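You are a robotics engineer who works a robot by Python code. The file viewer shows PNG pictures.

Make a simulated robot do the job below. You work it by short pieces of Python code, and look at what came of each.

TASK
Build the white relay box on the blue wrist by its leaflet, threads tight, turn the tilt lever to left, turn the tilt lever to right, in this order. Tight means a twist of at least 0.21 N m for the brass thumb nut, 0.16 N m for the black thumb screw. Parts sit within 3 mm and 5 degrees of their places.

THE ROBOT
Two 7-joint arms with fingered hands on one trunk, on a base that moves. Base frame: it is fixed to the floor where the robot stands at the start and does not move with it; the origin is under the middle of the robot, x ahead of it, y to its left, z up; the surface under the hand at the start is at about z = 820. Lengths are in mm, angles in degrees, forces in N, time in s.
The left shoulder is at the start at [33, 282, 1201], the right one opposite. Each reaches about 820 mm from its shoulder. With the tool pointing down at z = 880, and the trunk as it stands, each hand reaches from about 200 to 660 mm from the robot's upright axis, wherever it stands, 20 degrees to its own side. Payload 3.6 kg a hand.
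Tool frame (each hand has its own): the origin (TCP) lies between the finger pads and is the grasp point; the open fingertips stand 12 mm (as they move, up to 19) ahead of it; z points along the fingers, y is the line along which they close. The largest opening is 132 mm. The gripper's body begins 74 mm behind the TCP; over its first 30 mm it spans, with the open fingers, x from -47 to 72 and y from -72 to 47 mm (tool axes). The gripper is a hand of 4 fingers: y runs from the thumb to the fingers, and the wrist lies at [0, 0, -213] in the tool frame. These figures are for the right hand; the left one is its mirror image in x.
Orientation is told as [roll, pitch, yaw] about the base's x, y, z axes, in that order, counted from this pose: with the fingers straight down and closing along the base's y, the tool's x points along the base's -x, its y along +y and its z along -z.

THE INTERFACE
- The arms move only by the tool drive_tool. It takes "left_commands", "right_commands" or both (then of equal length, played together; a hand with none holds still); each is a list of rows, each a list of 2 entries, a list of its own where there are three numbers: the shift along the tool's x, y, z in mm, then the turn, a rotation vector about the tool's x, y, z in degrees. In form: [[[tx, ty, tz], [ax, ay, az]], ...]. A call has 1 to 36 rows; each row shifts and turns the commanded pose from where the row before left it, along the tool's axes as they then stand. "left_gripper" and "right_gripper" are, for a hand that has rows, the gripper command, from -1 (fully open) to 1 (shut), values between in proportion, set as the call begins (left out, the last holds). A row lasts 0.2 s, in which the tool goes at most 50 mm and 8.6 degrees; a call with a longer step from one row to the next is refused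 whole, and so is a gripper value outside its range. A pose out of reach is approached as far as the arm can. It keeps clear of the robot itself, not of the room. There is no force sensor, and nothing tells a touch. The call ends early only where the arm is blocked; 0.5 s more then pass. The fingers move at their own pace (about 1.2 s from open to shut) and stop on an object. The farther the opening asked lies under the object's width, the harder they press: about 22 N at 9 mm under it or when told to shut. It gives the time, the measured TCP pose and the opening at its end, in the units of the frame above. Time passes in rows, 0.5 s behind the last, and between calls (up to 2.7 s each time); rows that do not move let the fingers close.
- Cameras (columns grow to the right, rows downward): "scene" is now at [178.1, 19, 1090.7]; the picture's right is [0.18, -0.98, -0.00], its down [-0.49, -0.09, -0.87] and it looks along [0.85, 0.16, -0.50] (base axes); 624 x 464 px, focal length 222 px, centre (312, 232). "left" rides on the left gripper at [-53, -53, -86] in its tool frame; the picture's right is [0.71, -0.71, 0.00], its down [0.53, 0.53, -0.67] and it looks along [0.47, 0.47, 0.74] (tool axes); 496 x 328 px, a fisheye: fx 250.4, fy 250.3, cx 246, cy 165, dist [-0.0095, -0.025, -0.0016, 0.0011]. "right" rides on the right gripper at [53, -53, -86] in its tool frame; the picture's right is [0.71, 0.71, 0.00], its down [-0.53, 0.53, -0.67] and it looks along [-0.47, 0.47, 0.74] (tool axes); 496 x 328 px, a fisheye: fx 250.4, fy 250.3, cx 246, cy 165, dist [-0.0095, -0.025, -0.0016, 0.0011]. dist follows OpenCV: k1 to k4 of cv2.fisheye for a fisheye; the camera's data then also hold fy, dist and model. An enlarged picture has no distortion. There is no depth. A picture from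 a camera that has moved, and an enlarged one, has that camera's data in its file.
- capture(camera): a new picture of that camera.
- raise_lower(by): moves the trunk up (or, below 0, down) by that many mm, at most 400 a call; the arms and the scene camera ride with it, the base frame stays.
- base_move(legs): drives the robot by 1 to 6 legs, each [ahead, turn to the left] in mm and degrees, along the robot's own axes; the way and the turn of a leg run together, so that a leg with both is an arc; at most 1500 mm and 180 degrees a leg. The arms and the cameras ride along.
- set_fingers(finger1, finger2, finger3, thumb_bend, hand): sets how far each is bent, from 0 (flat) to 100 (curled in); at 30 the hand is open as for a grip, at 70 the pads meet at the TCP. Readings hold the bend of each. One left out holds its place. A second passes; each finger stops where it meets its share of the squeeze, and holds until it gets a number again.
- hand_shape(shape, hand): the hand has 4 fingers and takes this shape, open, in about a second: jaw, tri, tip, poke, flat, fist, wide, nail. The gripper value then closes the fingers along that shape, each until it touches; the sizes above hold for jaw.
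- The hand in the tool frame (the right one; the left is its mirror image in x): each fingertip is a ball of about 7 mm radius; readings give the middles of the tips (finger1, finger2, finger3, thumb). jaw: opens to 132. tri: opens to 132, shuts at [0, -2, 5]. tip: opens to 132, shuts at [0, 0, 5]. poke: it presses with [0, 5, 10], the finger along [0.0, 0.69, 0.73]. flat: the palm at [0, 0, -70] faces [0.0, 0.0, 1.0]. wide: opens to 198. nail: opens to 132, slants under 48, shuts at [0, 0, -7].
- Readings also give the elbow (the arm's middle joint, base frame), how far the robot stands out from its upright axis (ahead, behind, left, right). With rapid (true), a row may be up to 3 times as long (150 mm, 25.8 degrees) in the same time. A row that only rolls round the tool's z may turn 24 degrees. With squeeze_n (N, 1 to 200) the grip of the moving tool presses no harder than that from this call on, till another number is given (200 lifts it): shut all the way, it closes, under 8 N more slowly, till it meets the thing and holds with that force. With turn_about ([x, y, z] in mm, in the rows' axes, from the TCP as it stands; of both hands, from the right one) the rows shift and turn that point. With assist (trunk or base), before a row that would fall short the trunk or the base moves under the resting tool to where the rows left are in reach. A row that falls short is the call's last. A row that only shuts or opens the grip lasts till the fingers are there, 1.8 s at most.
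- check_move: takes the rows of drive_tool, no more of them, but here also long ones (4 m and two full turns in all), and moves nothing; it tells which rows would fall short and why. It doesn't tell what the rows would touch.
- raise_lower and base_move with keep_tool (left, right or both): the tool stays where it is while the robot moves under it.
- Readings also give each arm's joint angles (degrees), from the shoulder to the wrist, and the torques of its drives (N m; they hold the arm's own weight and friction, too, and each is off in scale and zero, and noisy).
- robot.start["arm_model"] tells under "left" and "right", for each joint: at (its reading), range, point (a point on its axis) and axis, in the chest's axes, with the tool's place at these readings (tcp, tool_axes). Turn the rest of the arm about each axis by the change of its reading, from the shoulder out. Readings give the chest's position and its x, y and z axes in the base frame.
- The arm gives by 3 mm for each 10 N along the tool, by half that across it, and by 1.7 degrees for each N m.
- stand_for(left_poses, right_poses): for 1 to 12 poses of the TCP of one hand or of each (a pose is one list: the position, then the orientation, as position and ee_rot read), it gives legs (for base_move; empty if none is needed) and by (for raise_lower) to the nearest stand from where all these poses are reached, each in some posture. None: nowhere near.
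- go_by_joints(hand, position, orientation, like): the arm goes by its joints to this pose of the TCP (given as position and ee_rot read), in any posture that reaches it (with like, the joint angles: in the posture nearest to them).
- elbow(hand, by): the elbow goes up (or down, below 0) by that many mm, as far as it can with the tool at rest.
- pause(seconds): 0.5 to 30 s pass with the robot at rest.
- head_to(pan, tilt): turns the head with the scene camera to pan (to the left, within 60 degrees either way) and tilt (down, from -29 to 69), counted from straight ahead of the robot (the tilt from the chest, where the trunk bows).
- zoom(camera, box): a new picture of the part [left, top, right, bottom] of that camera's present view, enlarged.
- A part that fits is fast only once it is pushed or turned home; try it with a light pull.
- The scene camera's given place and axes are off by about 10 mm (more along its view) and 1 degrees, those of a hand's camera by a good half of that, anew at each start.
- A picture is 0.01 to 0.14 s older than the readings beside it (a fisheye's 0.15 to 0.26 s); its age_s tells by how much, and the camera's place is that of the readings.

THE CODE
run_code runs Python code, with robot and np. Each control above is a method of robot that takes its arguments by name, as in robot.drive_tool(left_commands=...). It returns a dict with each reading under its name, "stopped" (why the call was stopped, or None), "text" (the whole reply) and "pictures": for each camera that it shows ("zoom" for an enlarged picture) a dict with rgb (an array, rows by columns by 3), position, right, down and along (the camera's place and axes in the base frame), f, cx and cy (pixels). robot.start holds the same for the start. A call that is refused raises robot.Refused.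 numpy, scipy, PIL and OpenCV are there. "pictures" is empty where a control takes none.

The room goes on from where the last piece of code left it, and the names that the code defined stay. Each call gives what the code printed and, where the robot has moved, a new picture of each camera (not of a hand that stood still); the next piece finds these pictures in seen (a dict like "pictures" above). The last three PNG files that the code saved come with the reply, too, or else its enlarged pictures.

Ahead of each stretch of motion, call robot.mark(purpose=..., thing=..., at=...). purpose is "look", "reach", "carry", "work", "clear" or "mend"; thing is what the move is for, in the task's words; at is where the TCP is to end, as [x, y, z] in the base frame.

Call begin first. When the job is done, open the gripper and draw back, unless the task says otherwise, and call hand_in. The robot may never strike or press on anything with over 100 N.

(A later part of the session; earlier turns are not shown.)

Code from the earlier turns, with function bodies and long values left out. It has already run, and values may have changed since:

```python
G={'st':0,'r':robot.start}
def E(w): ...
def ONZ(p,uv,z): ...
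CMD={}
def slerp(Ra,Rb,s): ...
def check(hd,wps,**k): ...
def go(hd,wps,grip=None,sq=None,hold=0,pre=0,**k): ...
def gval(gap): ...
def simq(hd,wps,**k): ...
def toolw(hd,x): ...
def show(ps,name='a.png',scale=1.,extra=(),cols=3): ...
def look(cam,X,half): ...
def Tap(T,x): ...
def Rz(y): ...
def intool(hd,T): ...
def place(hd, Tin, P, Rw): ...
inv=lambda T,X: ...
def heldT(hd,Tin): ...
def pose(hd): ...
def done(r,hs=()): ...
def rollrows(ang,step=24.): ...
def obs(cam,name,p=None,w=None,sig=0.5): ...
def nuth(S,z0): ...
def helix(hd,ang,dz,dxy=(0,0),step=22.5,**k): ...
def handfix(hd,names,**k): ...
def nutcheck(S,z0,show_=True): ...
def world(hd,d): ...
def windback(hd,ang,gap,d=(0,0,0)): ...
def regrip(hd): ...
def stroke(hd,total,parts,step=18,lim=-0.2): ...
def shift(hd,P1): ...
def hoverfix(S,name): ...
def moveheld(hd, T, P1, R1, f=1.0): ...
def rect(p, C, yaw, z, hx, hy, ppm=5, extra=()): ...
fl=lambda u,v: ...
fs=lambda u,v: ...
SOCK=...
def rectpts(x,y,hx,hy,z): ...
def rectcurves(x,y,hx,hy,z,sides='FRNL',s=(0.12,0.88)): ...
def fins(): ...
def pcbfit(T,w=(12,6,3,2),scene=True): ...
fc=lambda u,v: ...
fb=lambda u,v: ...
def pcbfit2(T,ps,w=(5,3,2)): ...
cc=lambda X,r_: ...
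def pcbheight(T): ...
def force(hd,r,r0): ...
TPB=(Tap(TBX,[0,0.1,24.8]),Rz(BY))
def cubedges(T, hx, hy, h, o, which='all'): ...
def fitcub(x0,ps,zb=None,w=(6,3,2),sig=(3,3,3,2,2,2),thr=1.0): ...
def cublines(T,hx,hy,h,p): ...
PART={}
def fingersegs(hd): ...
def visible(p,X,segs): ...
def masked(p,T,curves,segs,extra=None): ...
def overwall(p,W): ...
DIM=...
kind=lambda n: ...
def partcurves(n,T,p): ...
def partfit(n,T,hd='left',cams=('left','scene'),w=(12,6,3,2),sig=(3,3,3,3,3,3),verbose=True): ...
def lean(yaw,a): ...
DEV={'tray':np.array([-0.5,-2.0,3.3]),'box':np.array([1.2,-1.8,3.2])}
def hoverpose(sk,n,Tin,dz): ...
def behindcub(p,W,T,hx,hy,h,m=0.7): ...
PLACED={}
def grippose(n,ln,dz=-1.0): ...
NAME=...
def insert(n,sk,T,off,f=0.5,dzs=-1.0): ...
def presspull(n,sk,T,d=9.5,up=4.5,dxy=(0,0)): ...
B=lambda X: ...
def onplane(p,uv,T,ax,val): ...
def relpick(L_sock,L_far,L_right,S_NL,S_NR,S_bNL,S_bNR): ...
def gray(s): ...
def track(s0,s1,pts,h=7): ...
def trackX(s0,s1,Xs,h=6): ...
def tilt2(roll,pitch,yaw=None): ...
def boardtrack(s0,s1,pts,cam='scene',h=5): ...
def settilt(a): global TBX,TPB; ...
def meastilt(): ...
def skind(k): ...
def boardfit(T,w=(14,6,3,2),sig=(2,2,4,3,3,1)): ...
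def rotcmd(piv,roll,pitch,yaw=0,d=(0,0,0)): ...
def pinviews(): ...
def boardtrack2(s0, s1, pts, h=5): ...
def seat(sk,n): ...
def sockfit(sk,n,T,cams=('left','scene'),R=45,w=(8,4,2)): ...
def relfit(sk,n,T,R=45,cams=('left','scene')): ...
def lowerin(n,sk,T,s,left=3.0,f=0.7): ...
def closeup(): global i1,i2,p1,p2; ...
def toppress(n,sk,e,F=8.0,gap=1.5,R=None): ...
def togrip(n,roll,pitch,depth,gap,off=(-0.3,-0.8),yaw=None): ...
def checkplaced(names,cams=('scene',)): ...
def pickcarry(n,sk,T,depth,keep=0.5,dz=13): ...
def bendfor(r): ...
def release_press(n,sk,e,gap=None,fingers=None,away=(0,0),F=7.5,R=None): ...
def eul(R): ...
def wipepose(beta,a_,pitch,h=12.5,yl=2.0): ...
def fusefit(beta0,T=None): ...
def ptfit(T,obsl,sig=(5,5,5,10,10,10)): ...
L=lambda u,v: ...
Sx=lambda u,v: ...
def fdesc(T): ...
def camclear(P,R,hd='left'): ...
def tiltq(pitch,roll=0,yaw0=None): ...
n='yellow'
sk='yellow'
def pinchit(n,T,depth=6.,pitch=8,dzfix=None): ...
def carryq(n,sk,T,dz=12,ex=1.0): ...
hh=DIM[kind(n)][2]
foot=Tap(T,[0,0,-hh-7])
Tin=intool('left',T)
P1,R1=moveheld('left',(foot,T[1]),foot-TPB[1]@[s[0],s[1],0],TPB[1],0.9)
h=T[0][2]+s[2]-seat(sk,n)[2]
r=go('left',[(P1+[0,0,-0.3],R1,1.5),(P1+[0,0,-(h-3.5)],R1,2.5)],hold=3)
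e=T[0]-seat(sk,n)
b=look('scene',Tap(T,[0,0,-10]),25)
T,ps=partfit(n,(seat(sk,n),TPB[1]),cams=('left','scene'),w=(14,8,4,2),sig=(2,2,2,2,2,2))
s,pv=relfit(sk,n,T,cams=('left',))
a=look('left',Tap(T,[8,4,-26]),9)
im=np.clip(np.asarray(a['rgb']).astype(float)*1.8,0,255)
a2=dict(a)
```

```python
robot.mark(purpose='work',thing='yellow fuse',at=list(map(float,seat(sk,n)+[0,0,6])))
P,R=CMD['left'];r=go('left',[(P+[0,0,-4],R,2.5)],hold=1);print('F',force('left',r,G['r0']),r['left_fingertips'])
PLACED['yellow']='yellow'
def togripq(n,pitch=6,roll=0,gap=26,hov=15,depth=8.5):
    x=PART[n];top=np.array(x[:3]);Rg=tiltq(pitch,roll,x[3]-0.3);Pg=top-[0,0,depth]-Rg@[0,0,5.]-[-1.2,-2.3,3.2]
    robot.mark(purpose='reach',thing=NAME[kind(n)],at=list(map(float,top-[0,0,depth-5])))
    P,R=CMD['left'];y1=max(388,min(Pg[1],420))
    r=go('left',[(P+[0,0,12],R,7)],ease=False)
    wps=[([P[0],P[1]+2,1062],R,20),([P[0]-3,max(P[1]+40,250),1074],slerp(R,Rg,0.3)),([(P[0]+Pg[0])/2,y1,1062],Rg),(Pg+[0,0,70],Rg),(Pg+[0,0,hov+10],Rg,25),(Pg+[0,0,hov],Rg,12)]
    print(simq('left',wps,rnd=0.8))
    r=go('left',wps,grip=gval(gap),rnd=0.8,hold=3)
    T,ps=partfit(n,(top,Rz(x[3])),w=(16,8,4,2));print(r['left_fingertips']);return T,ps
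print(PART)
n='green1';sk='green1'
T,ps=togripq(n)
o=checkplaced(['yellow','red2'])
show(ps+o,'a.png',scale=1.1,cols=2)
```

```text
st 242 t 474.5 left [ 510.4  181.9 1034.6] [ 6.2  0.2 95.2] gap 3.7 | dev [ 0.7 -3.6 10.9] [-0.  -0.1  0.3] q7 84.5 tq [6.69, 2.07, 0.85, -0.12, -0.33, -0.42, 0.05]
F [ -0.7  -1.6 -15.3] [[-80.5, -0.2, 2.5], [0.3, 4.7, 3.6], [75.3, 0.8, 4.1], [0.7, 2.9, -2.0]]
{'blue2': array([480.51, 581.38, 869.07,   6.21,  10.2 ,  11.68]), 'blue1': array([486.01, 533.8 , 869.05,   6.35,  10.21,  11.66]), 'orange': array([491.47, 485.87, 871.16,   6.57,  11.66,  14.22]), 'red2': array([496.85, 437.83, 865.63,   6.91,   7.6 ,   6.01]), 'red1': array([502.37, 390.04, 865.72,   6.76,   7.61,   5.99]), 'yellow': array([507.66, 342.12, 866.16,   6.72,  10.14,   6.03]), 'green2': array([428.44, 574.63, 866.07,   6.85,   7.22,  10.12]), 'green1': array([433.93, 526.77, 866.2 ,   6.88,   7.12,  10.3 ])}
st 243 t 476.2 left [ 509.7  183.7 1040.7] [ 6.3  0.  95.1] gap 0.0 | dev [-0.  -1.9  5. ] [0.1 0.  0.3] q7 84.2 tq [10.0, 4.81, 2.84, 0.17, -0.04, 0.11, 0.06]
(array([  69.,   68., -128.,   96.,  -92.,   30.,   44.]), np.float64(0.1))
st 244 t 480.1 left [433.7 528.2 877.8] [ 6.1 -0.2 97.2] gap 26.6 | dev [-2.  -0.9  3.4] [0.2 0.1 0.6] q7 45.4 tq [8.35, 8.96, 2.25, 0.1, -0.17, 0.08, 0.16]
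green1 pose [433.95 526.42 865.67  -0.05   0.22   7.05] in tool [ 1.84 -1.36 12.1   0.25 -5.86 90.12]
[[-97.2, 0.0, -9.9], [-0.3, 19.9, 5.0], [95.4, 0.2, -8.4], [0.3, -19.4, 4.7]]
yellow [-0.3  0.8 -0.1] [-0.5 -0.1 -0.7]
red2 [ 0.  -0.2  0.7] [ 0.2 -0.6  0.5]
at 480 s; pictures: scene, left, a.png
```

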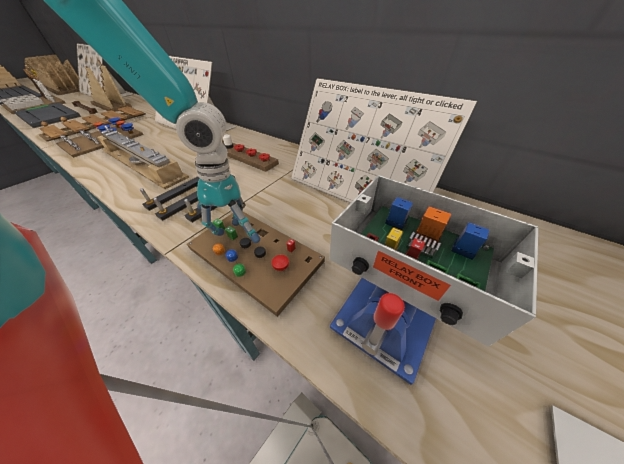

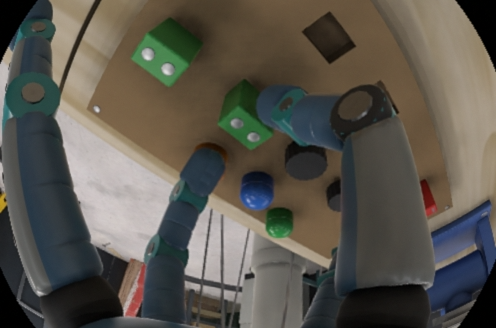

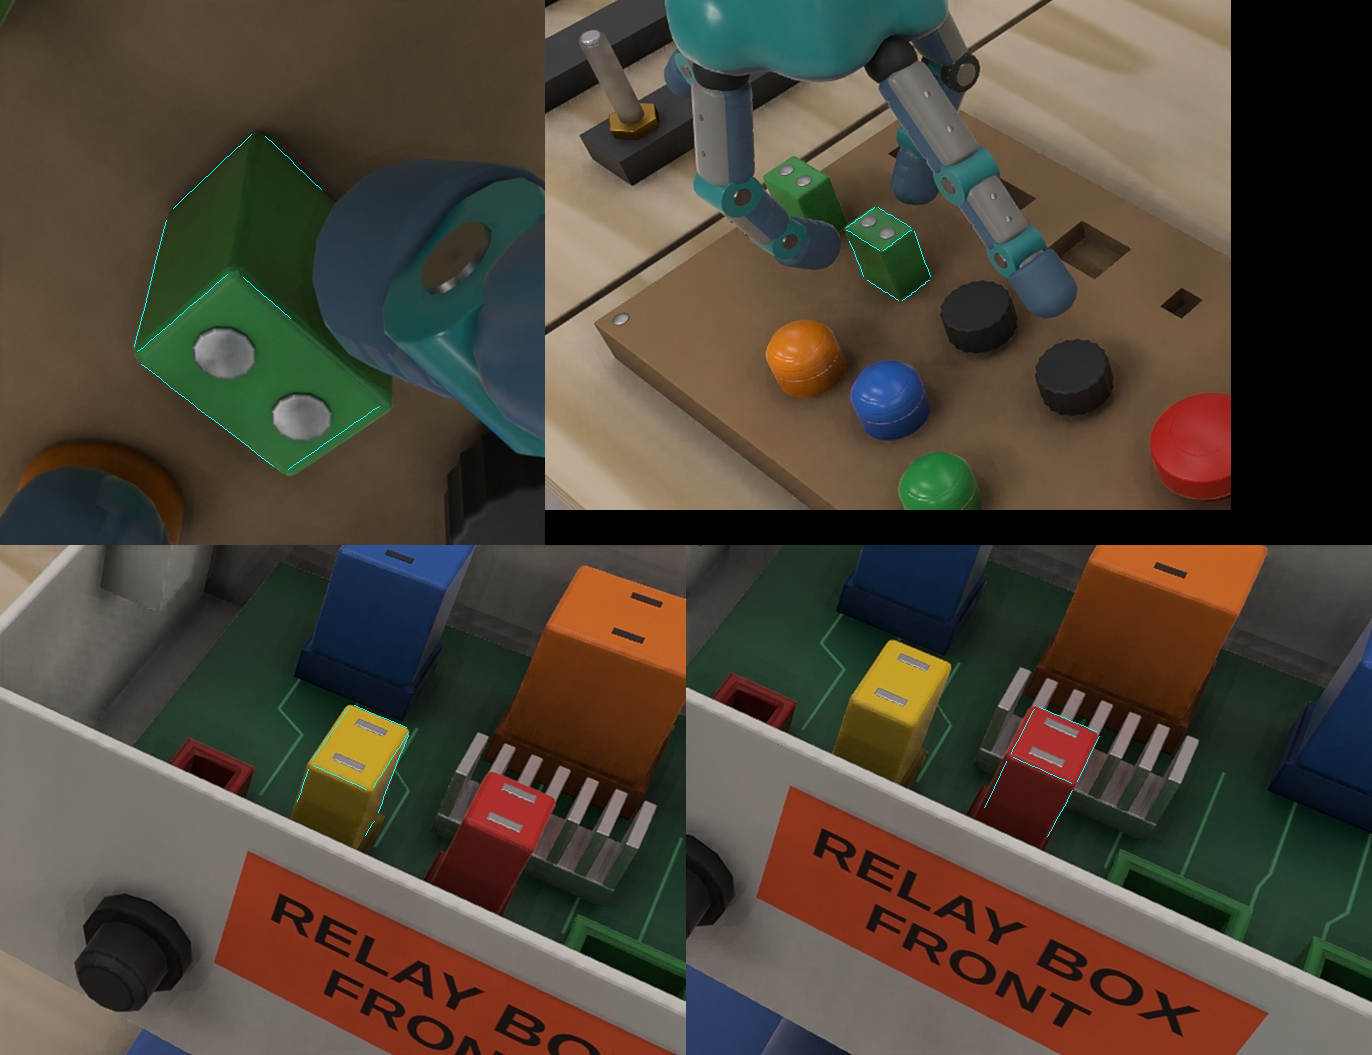

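```python
b=ps[1]
base=ONZ(b,np.array([633-545,120])/1.1,840);print('peg base',base,ONZ(b,np.array([633-545,120])/1.1,835))
for z in (860,870,880,890): print(z,ONZ(b,np.array([592-545,38])/1.1,z))
for uv in [(583,135),(632,168)]: print('bar corner',ONZ(b,(np.array(uv)-[545,0])/1.1,835))
print(toolw('left',G['r']['left_fingertips']))
p=look('scene',[450,700,850],90);show([p],'a.png',scale=1.6)
```

```text
peg base [410.53 689.86 840.  ] [412.02 697.07 835.  ]
860 [418.54 726.33 860.  ]
870 [415.2  710.14 870.  ]
880 [411.86 693.95 880.  ]
890 [408.52 677.75 890.  ]
bar corner [393.12 703.58 835.  ]
bar corner [397.2  667.94 835.  ]
[[422.59 624.72 888.06]
 [413.46 525.97 874.98]
 [446.24 433.59 885.86]
 [452.34 530.26 871.12]]
at 480 s; pictures: a.png
```

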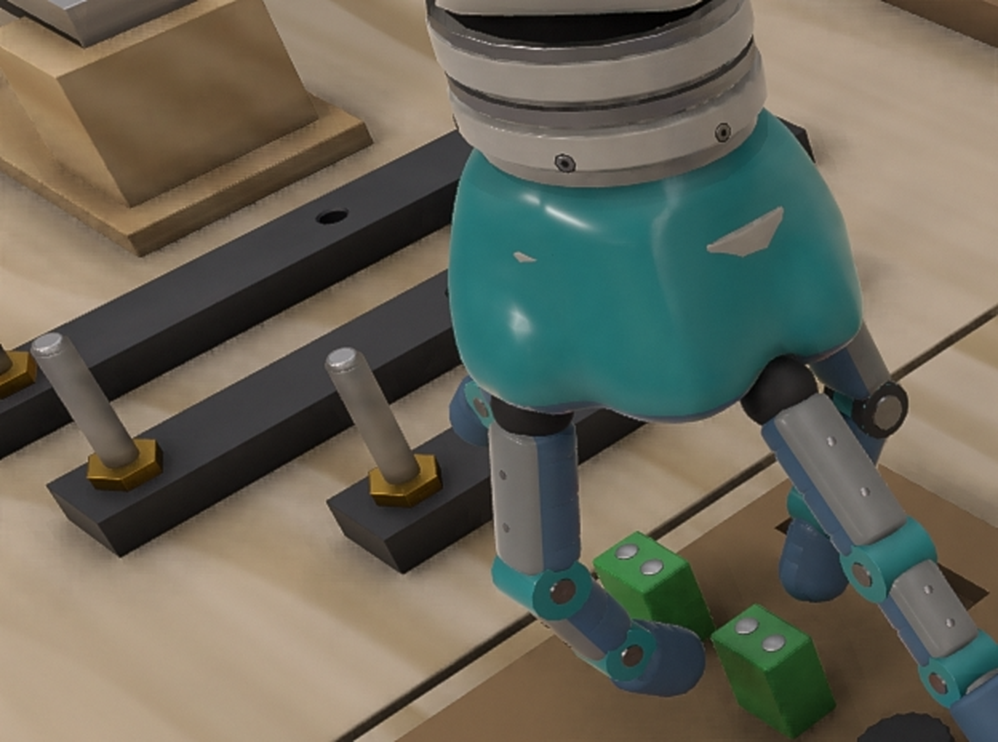

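```python
def pinchit(n,T,depth=8.5,pitch=6,roll=0,under=5.5):
    P,R=CMD['left'];Pn,Rn=pose('left');yw=np.degrees(np.arctan2(T[1][1,0],T[1][0,0]))
    top=T[0].copy();top[2]=PART[n][2]
    Rg=tiltq(pitch,roll,yw);Pg=top-[0,0,depth]-Rg@[0,0.2,5.];dev=Pn-P;dev[2]-=0.3
    r=go('left',[(Pg-dev,R@Rn.T@Rg,6)],hold=1);e=toolw('left',[0,0.2,5.])-(top-[0,0,depth]);print('miss',e)
    if abs(e[1])>2 or abs(e[0])>3.5 or abs(e[2])>1.8:
        P,R=CMD['left'];r=go('left',[(P-e,R,3)],hold=1);print('miss',toolw('left',[0,0.2,5.])-(top-[0,0,depth]))
    r=go('left',[],grip=gval(2*DIM[kind(n)][0]-under),hold=4);print(r['left_fingertips'],r['left_finger_gap'])
    T,ps=partfit(n,T,w=(16,8,4,2));print('tips in part',[inv(T,toolw('left',r['left_fingertips'][i])).round(1) for i in (1,3)]);return T,ps
T,ps=pinchit(n,T)
show(ps,'a.png',scale=1.4)
```

```text
st 245 t 481.5 left [434.8 526.2 862.4] [ 5.8  0.1 96.6] gap 26.6 | dev [-1.9 -1.2  2.9] [ 0.1 -0.1  0.2] q7 44.5 tq [8.72, 7.78, 2.07, 0.13, -0.22, 0.1, 0.18]
miss [ 0.12 -0.29 -0.22]
st 246 t 483.4 left [435.  526.1 862.4] [ 5.8  0.1 96.6] gap 14.3 | dev [-1.7 -1.3  2.9] [ 0.1 -0.1  0.2] q7 44.6 tq [8.1, 8.83, 2.06, 0.27, -0.13, 0.17, 0.12]
[[-79.4, -0.1, 3.1], [0.0, 11.2, 3.8], [83.9, -0.2, 0.6], [-0.2, -11.4, 4.4]] 14.3
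green1 pose [434.37 527.1  867.12  -0.48   2.9    7.69] in tool [-1.02  0.97 -4.63  0.48 -2.94 88.94]
tips in part [array([-10.7,  -0.8,  -7.9]), array([11.9, -1. , -9.7])]
at 483 s; pictures: scene, left, a.png
```

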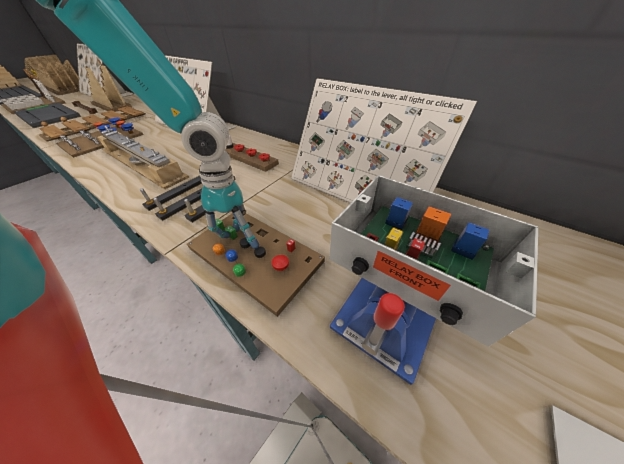

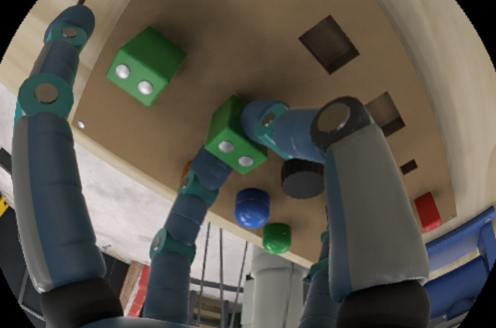

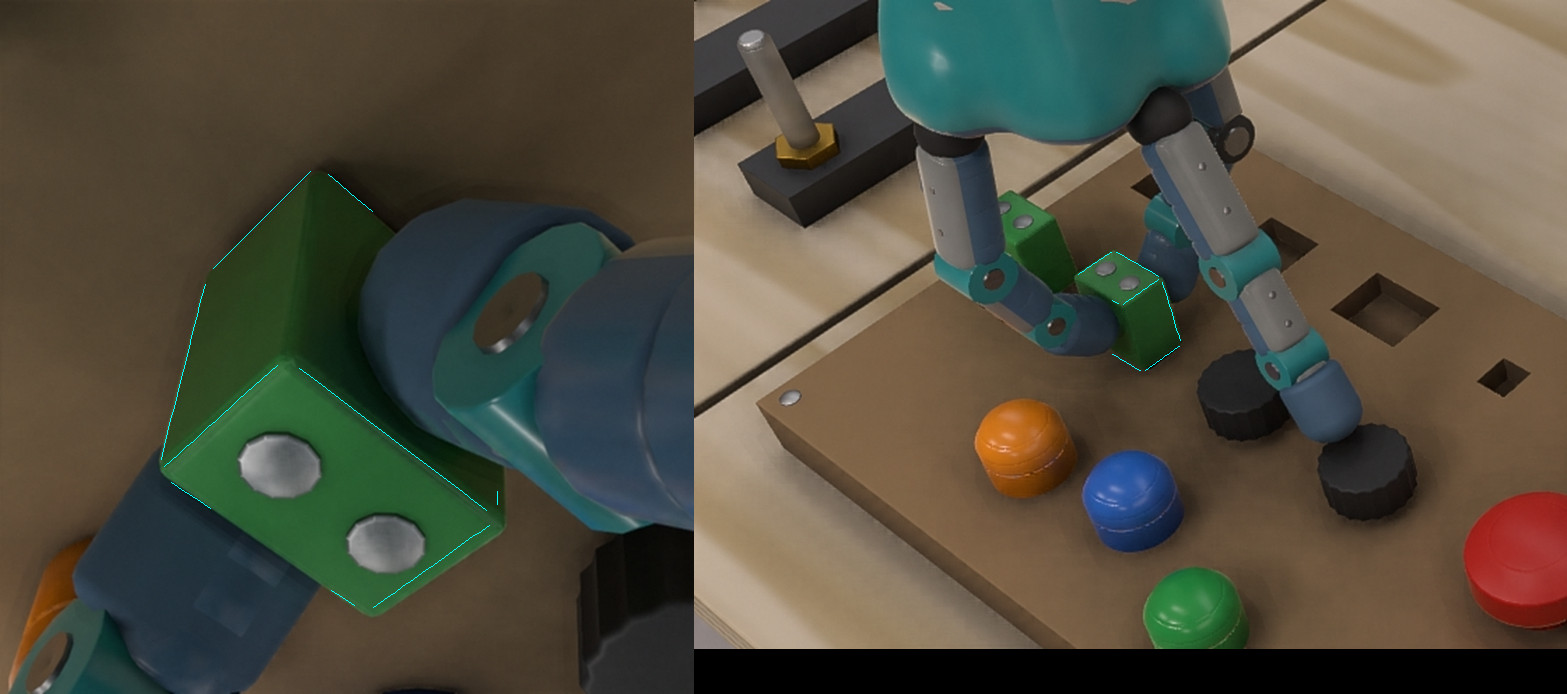

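```python
print(G['r']['left_bend'])
r=done(robot.set_fingers(hand='left',finger1=0,finger3=0),['left']);print(r['left_fingertips'],r['left_bend'])
T,ps=partfit(n,T,w=(10,6,4,2));print('tips in part',[inv(T,toolw('left',r['left_fingertips'][i])).round(1) for i in (1,3)])
show(ps,'a.png',scale=1.2)
```

```text
[24.0, 68.0, 19.0, 66.0]
st 247 t 484.4 left [434.9 526.2 862.4] [ 5.8  0.1 96.6] gap 83.7 | dev [-1.7 -1.2  2.9] [ 0.1 -0.1  0.2] q7 44.6 tq [8.09, 8.5, 2.09, -0.06, -0.1, 0.14, 0.1]
[[-96.8, -0.1, -11.3], [0.0, 11.2, 3.8], [85.0, -0.1, -0.2], [-0.2, -11.4, 4.4]] [4.0, 68.0, 17.0, 66.0]
green1 pose [434.32 527.31 867.23  -0.7    2.59   7.66] in tool [-1.13  0.96 -4.74  0.7  -3.25 88.97]
tips in part [array([-10.7,  -0.8,  -8. ]), array([11.8, -1. , -9.8])]
at 484 s; pictures: scene, left, a.png
```

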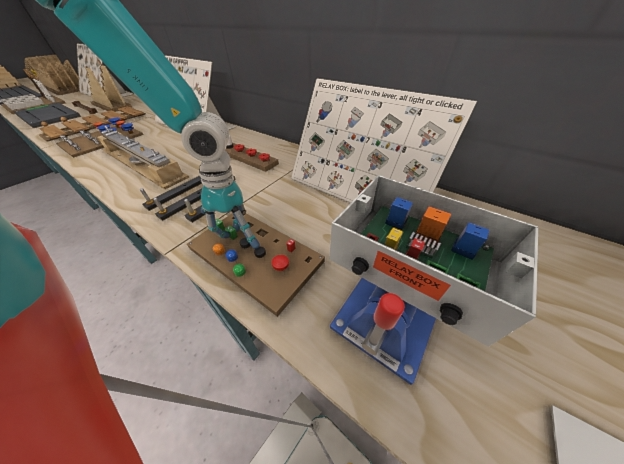

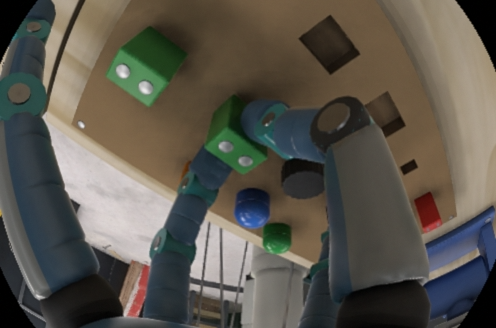

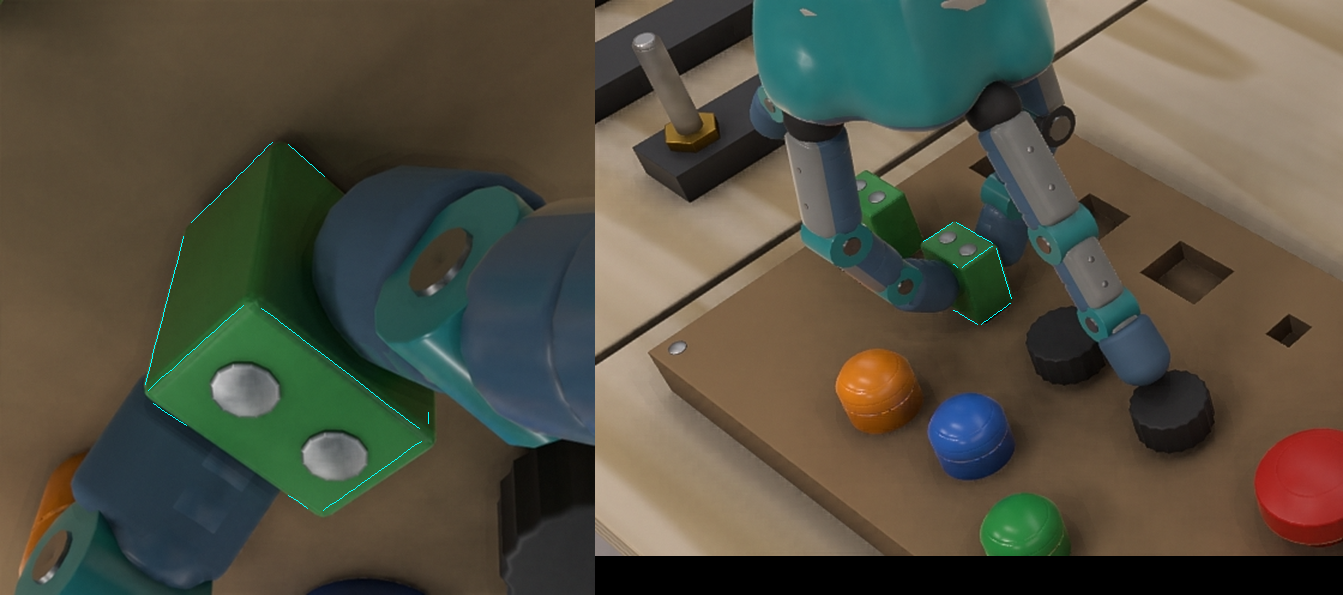

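```python
r=done(robot.set_fingers(hand='left',finger3=0),['left']);print(r['left_fingertips'],r['left_bend'])
def carryq(n,sk,T,dz=12):
    Tin=intool('left',T);robot.mark(purpose='carry',thing=NAME[kind(n)],at=list(map(float,seat(sk,n))))
    Ph,Rh=place('left',Tin,seat(sk,n)+[0,0,dz],TPB[1]);Ph=Ph-[-0.7,-1.8,2.0];Rh=Rz(-0.3)@Rh;P,R=CMD['left']
    y1=max(P[1]-8,392)
    wps=[(P+[0,0,13],R,8),([P[0],max(P[1]-2,392),P[2]+50],R,25),([(P[0]+Ph[0])/2,392,1050],Rh),([Ph[0],335,1092],Rh),([Ph[0],Ph[1]+12,1092],Rh),(Ph+[0,0,30],Rh,25),(Ph,Rh,14)]
    print(simq('left',wps,rnd=0.8))
    r=go('left',wps,rnd=0.8,hold=3);G['r0']=r;print(r['left_fingertips'])
    T,ps=partfit(n,heldT('left',Tin),sig=(1.5,1.5,0.7,3,3,3));return T,ps,Tin
if r['left_fingertips'][2][0]>93 and r['left_fingertips'][0][0]<-90:
    T,ps,Tin0=carryq(n,sk,T,dz=13)
    print('tips in part',[inv(T,toolw('left',G['r']['left_fingertips'][i])).round(1) for i in (1,3)])
    s,pv=relfit(sk,n,T)
    show(pv,'a.png',scale=1.0,cols=3)
```

```text
st 248 t 485.3 left [434.9 526.1 862.4] [ 5.8  0.1 96.6] gap 84.4 | dev [-1.7 -1.3  2.9] [ 0.1 -0.1  0.2] q7 44.6 tq [7.89, 8.39, 2.26, 0.0, -0.11, 0.16, 0.14]
[[-98.0, -0.1, -11.3], [0.0, 11.2, 3.8], [86.7, 0.2, -1.2], [-0.2, -11.4, 4.4]] [2.0, 68.0, 15.0, 66.0]
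at 485 s; pictures: scene
```

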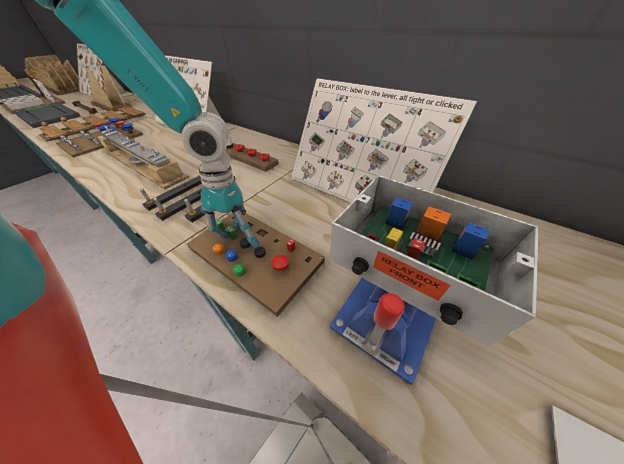

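```python
sk='green2'
Tin=intool('left',T);Ph,Rh=place('left',Tin,seat(sk,n)+[0,0,13],TPB[1]);print(Ph)
c=check('left',[([480,392,1050],Rh),([Ph[0],335,1092],Rh),([Ph[0],Ph[1]+12,1092],Rh),(Ph,Rh)])
if 'every row is in reach' in c['text']:
    T,ps,Tin0=carryq(n,sk,T,dz=13)
    print('tips in part',[inv(T,toolw('left',G['r']['left_fingertips'][i])).round(1) for i in (1,3)])
    s,pv=relfit(sk,n,T)
    show(pv,'a.png',scale=1.0,cols=3)
```

```text
[ 520.79   88.28 1034.93]
17 rows: every row is in reach
left fingertips at the last pose, as now bent (base frame): [[511.0, 183.0, 1051.0], [508.0, 84.0, 1034.0], [530.0, 0.0, 1037.0], [531.0, 87.0, 1033.0]]
(array([  92.,   19., -102.,   92.,  -84.,   62.,   90.]), np.float64(0.1))
st 249 t 490.2 left [ 521.8   87.8 1037.3] [ 3.3 -1.2 95.8] gap 84.4 | dev [ 0.3 -2.3  4.4] [0.1 0.  0.4] q7 91.2 tq [11.59, 5.8, 3.91, -0.19, -0.13, 0.01, 0.12]
[[-98.0, -0.1, -11.3], [0.0, 11.2, 3.8], [87.3, -0.2, -2.1], [-0.2, -11.4, 4.4]]
green1 pose [ 521.35   88.96 1042.55    0.88    0.08    7.14] in tool [-1.31  0.66 -5.15  0.39 -3.16 88.69]
tips in part [array([-11. ,  -1. ,  -8.4]), array([ 11.5,  -1.3, -10.2])]
left socket shift [-0.58  0.2  -0.  ] foot-socket [ 1.62 -0.38  8.81]
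scene socket shift [ 0.85  0.47 -0.  ] foot-socket [ 0.2  -0.64  8.82]
left rel [ 1.63 -0.39  8.81] per mm up [0.53 0.39]
scene rel [-0.92 -0.07  8.81] per mm up [-1.03  0.3 ]
foot-socket [ 0.71 -0.72] dz -1.43
at 490 s; pictures: scene, left, a.png
```

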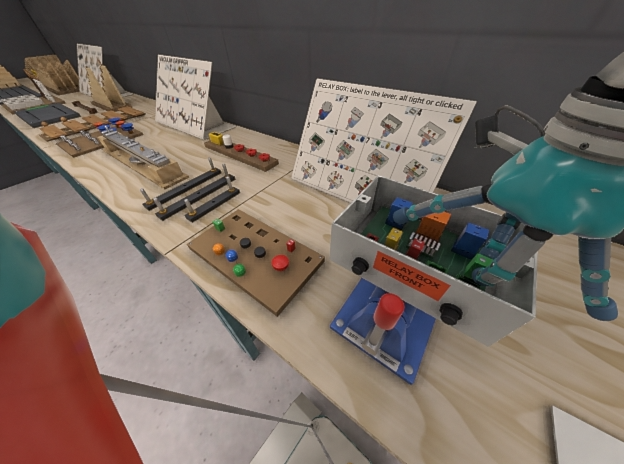

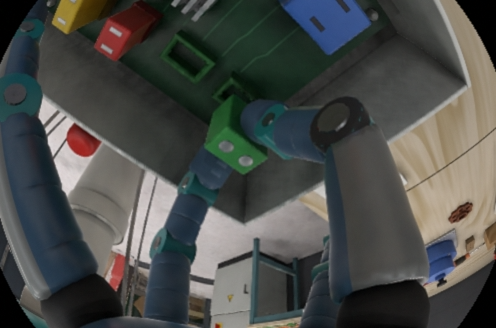

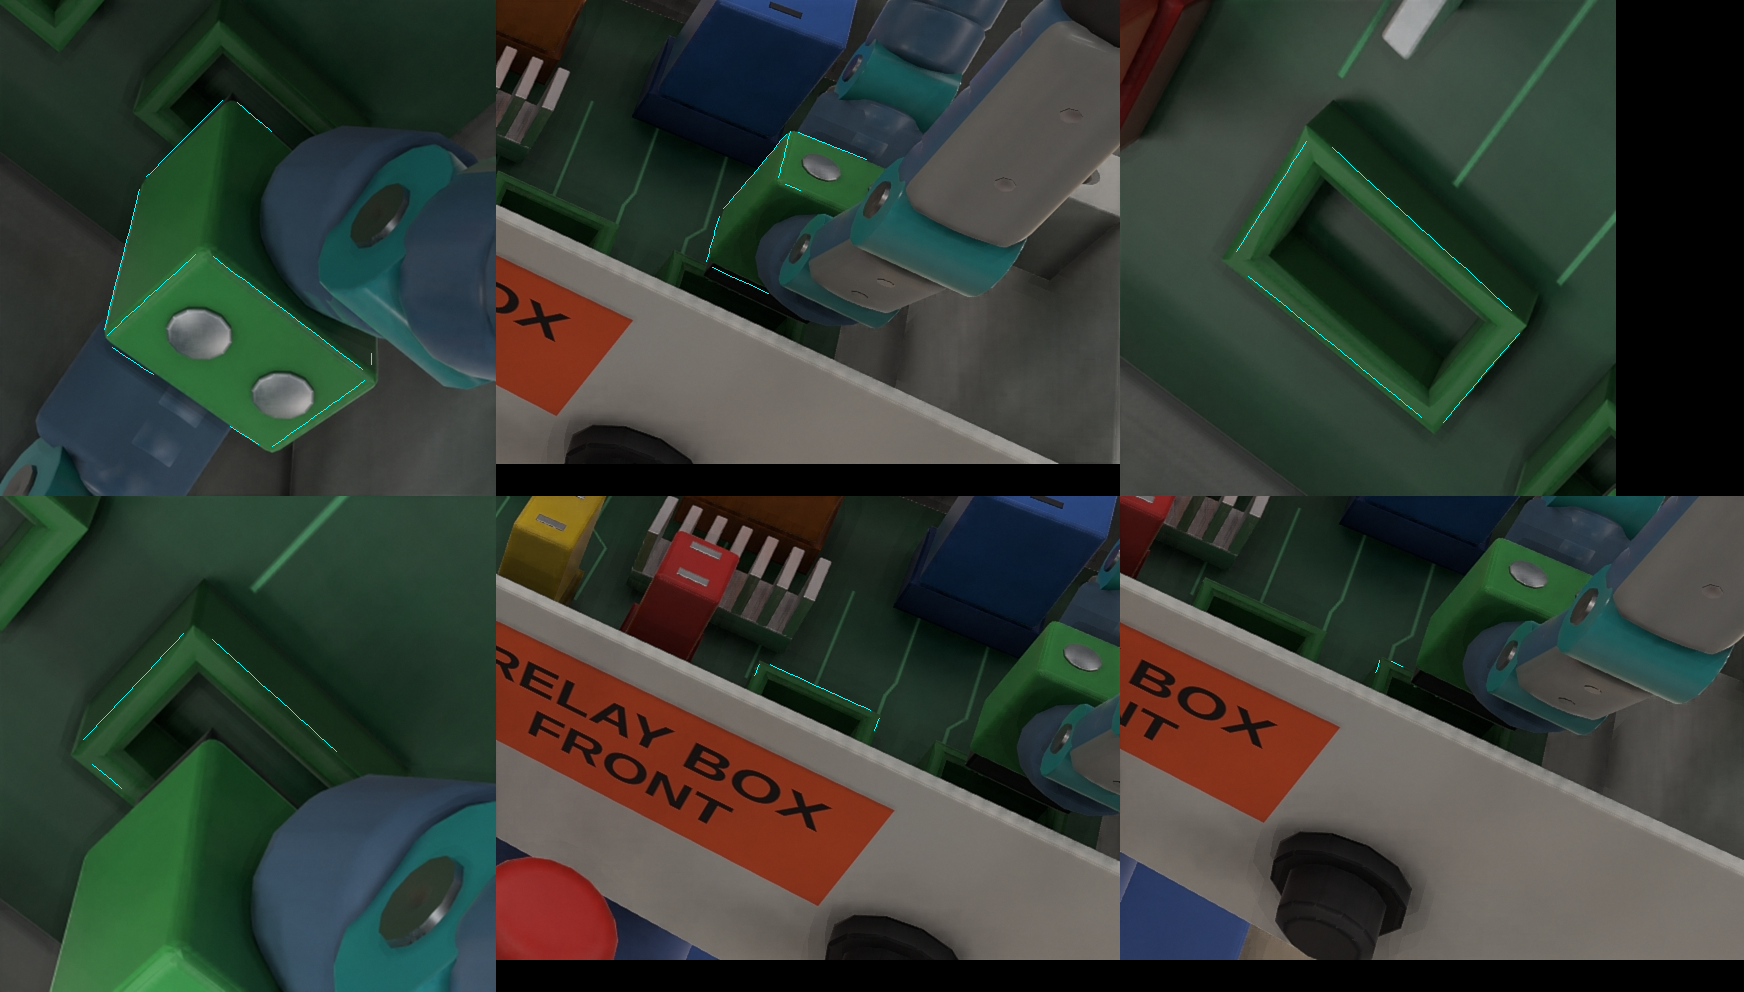

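```python
def pushq(n,sk,T,s,left=0.5,f=0.7):
    hh=DIM[kind(n)][2];foot=Tap(T,[0,0,-hh-7]);Tin=intool('left',T)
    P1,R1=moveheld('left',(foot,T[1]),foot-TPB[1]@[s[0],s[1],0],TPB[1],f);h=T[0][2]+s[2]-seat(sk,n)[2];print('height',h)
    r=go('left',[(P1+[0,0,-max(h-10,0.5)],R1,3),(P1+[0,0,-(h-left)],R1,2.5)],hold=3);print('F',force('left',r,G['r0']),r['left_fingertips'])
    T,ps=partfit(n,heldT('left',Tin),sig=(1.5,1.5,1.5,3,3,3));e=T[0]-seat(sk,n);print('err',e)
    a=look('left',Tap(TPB,[SOCK[sk][0]+SOCK[sk][2]-2,SOCK[sk][1]+SOCK[sk][3]-2,10]),9);a['rgb']=np.clip(np.asarray(a['rgb']).astype(float)*1.8,0,255)
    return T,ps+[a],e
T,ps,e=pushq(n,sk,T,s)
show(ps,'a.png',scale=1.15)
```

```text
height 14.379140127298115
st 250 t 492.3 left [ 521.1   87.9 1023.6] [ 3.2 -1.1 95.9] gap 84.7 | dev [ 0.4 -2.9  4.5] [0.2 0.1 0.7] q7 91.2 tq [9.44, 4.29, 2.37, -0.73, -0.32, 0.06, 0.12]
F [ 0.4 -0.4 -7. ] [[-98.0, -0.1, -11.3], [0.0, 11.2, 3.8], [87.3, -0.2, -2.1], [0.0, -10.4, 4.2]]
green1 pose [ 520.68   89.22 1030.72    0.97    0.33    7.56] in tool [-1.46  0.68 -7.08  0.19 -2.88 88.34]
err [ 0.68 -0.12  3.98]
at 492 s; pictures: scene, left, a.png
```

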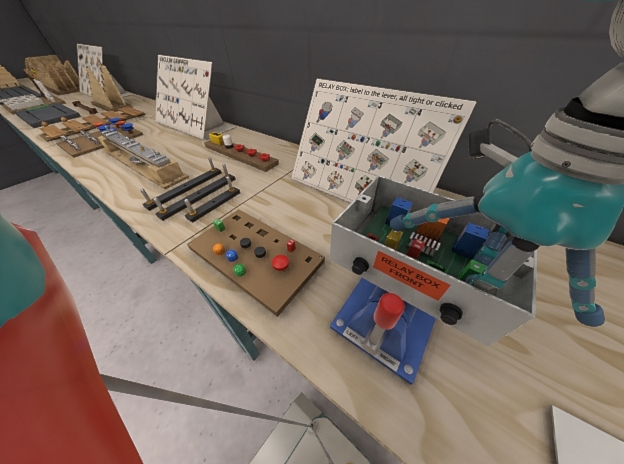

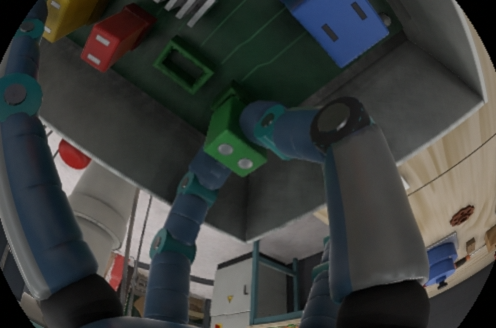

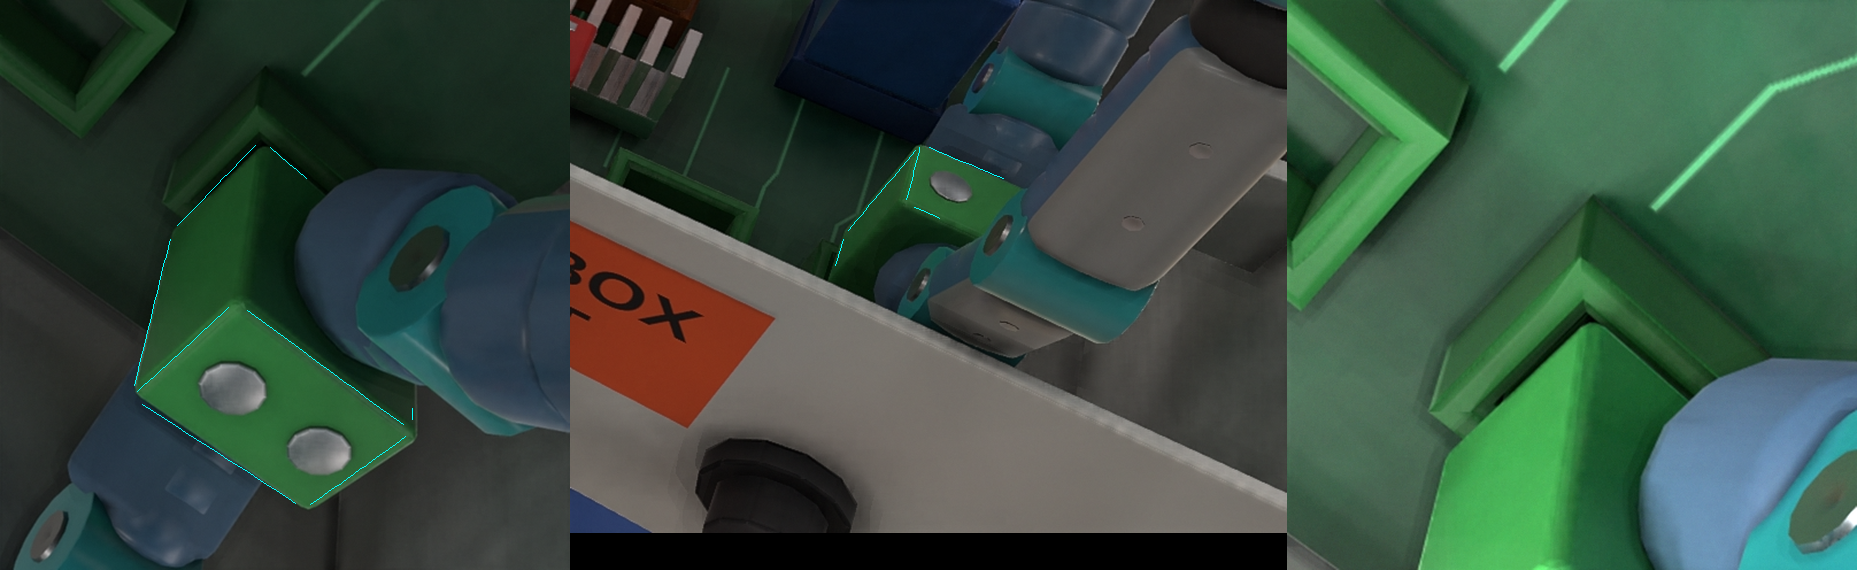

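```python
Tin=intool('left',T);P,R=CMD['left']
r=go('left',[(P+TPB[1]@[-0.4,0,-4.2],R,1.2)],grip=gval(4),pre=3,hold=3);print('F',force('left',r,G['r0']),r['left_fingertips'])
def after(n,sk,Tin):
    T,ps=partfit(n,heldT('left',Tin),w=(16,8,4,2),sig=(1.5,1.5,1.5,3,3,3));e=T[0]-seat(sk,n);print('err',e)
    a=look('left',Tap(TPB,[SOCK[sk][0]+SOCK[sk][2]-2,SOCK[sk][1]+SOCK[sk][3]-2,10]),9);a['rgb']=np.clip(np.asarray(a['rgb']).astype(float)*1.8,0,255)
    return T,ps+[a],e
T,ps,e=after(n,sk,Tin)
show(ps,'a.png',scale=1.15)
```

```text
st 251 t 494.9 left [ 520.4   89.3 1021.4] [ 3.1 -2.1 95.8] gap 14.8 | dev [ 0.2 -1.5  6.6] [ 1.3 -0.   0.6] q7 91.3 tq [8.83, 2.94, 2.21, -0.61, -0.1, -0.93, 0.12]
F [  0.2  -4.1 -10.6] [[-91.7, 0.0, -5.4], [-0.5, 8.7, 2.7], [74.6, 0.0, 3.8], [0.7, -8.9, 2.9]]
green1 pose [ 520.07   90.3  1029.49    1.42    0.67    6.9 ] in tool [-1.3   0.68 -8.01  0.77 -2.35 88.88]
err [0.08 0.96 2.76]
at 495 s; pictures: scene, left, a.png
```

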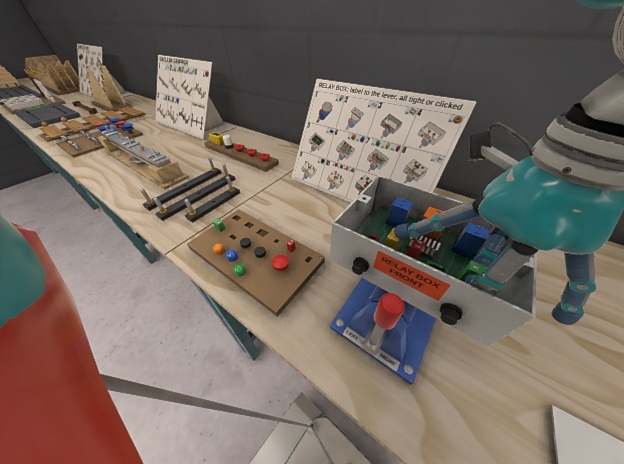

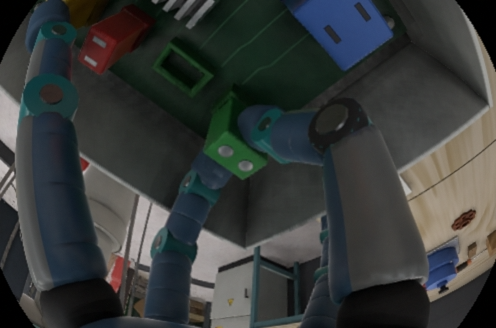

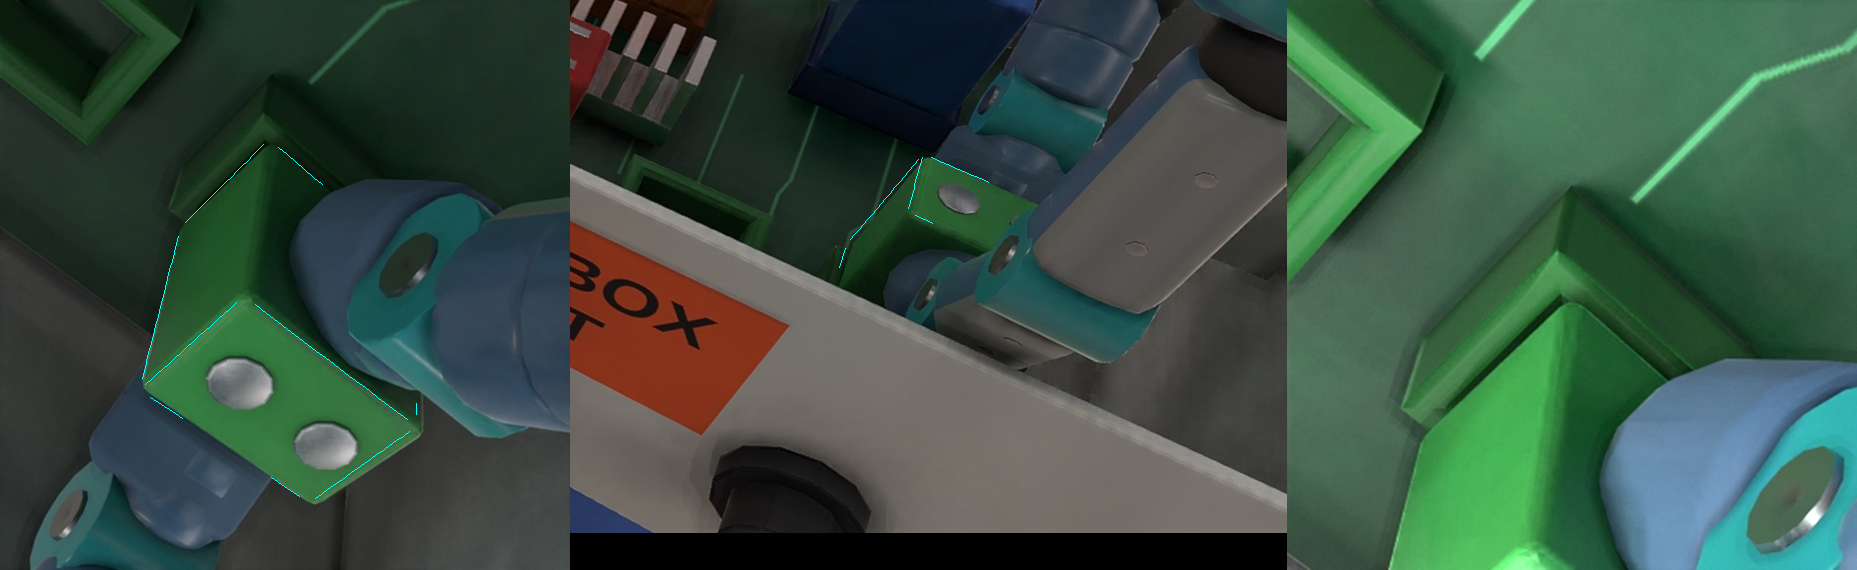

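```python
def letgo(n,sk,T,up=3.0):
    P,R=CMD['left'];w=2*DIM[kind(n)][0];h=T[0][2]-seat(sk,n)[2]
    Rt=tiltq(1.5);top=seat(sk,n);dev=np.array([-0.3,-2.3,3.4]);P1=top+[0,0,h+10.5]-Rt@[0,0,5.]-dev
    r=go('left',[(P+[0,0,up],R,1.5),(P+[0.3,0,up+1.5],R,0.7),(P+[0.5,0,up+9],R,4),(P1,Rt,6)],grip=gval(w+4.5),ease=False,hold=2);G['r1']=r
    T,ps=partfit(n,T,w=(16,8,4,2),sig=(1.5,1.5,1.5,3,3,3));print('err',T[0]-seat(sk,n),r['left_fingertips']);return T,ps
T,ps=letgo(n,sk,T)
show(ps,'a.png',scale=1.3)
```

```text
st 252 t 497.5 left [ 521.8   88.8 1043.2] [ 1.5 -0.4 96.7] gap 18.2 | dev [ 1.4 -2.9  1.6] [0.4 0.1 0.5] q7 94.5 tq [11.07, 4.91, 3.86, -0.76, -0.12, 0.0, 0.11]
green1 pose [ 521.61   89.17 1029.73    2.16    2.3     6.2 ] in tool [-0.33 -0.21 13.47 -1.78  0.76 90.55]
err [ 1.61 -0.17  2.99] [[-91.5, -0.2, -6.8], [-0.5, 14.5, 5.0], [92.6, -0.5, -6.2], [-0.2, -14.7, 4.8]]
at 498 s; pictures: scene, left, a.png
```

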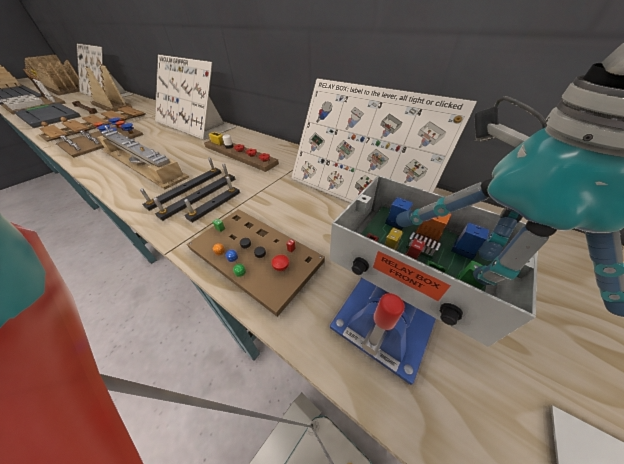

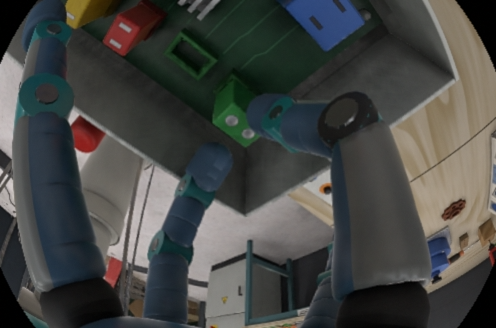

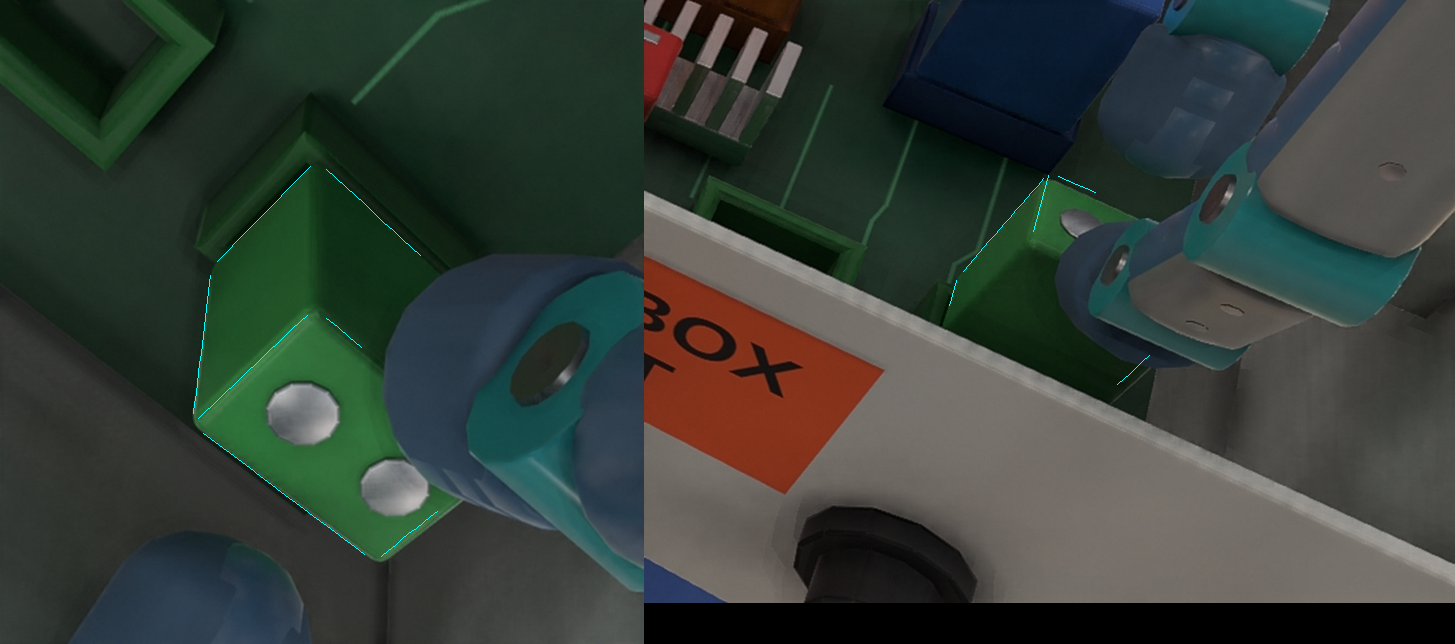

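```python
def pressq(n,sk,T,F=8.0):
    robot.mark(purpose='work',thing=NAME[kind(n)],at=list(map(float,seat(sk,n)+[0,0,12])))
    P,R=CMD['left'];top=seat(sk,n);tgt=top+0.4*(T[0]-top);c=tgt-toolw('left',[0,0,5.]);print('corr',c[:2]);gapz=toolw('left',[0,0,5.])[2]-T[0][2]
    r=go('left',[(P+[c[0]*0.9,c[1]*0.9,max(0.3,11-gapz)],R,2)],grip=1,hold=2);G['r1']=r;print(r['left_fingertips'])
    P,R=CMD['left'];tips=toolw('left',r['left_fingertips']);m=(tips[1]+tips[3])/2;c=tgt-m;print('corr',c[:2])
    r=go('left',[(P+[c[0]*0.5,c[1]*0.5,top[2]+7-m[2]-F],R,2.5)],hold=3);print('F',force('left',r,G['r1']),r['left_fingertips'])
    T,ps=partfit(n,(top,TPB[1]),w=(14,8,4,2),sig=(1.5,1.5,1.5,2,2,2));print('err',T[0]-top)
    a=look('left',Tap(TPB,[SOCK[sk][0]+SOCK[sk][2]-2,SOCK[sk][1]+SOCK[sk][3]-2,10]),9);a['rgb']=np.clip(np.asarray(a['rgb']).astype(float)*1.8,0,255)
    return T,ps+[a]
T,ps=pressq(n,sk,T)
show(ps,'a.png',scale=1.15)
```

```text
corr [-1.03  0.49]
st 253 t 498.8 left [ 521.    88.9 1045.1] [ 1.6 -0.4 96.7] gap 0.0 | dev [ 1.5 -3.2  1. ] [0.4 0.1 0.4] q7 94.6 tq [11.41, 5.71, 4.09, -0.67, -0.15, -0.02, 0.12]
[[-93.1, 0.5, -6.9], [0.6, 2.8, 4.1], [92.6, -0.5, -6.2], [0.9, -4.3, 3.3]]
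corr [-1.13  1.05]
st 254 t 501.1 left [ 519.6   89.5 1038. ] [ 1.4 -0.3 96.7] gap 0.0 | dev [ 0.7 -3.1  9.6] [ 0.3 -0.   0.4] q7 94.7 tq [7.85, 3.86, 1.34, -1.25, -0.54, -0.62, 0.12]
F [  2.   -2.7 -13.3] [[-75.3, -0.2, 4.4], [0.6, 2.8, 4.1], [75.4, -0.2, 4.0], [0.9, -4.3, 3.3]]
green1 pose [ 520.53   88.38 1027.23    0.51   -0.17    7.08] in tool [ 1.26 -1.03 10.79 -0.23 -1.59 89.62]
err [ 0.53 -0.96  0.49]
at 501 s; pictures: scene, left, a.png
```

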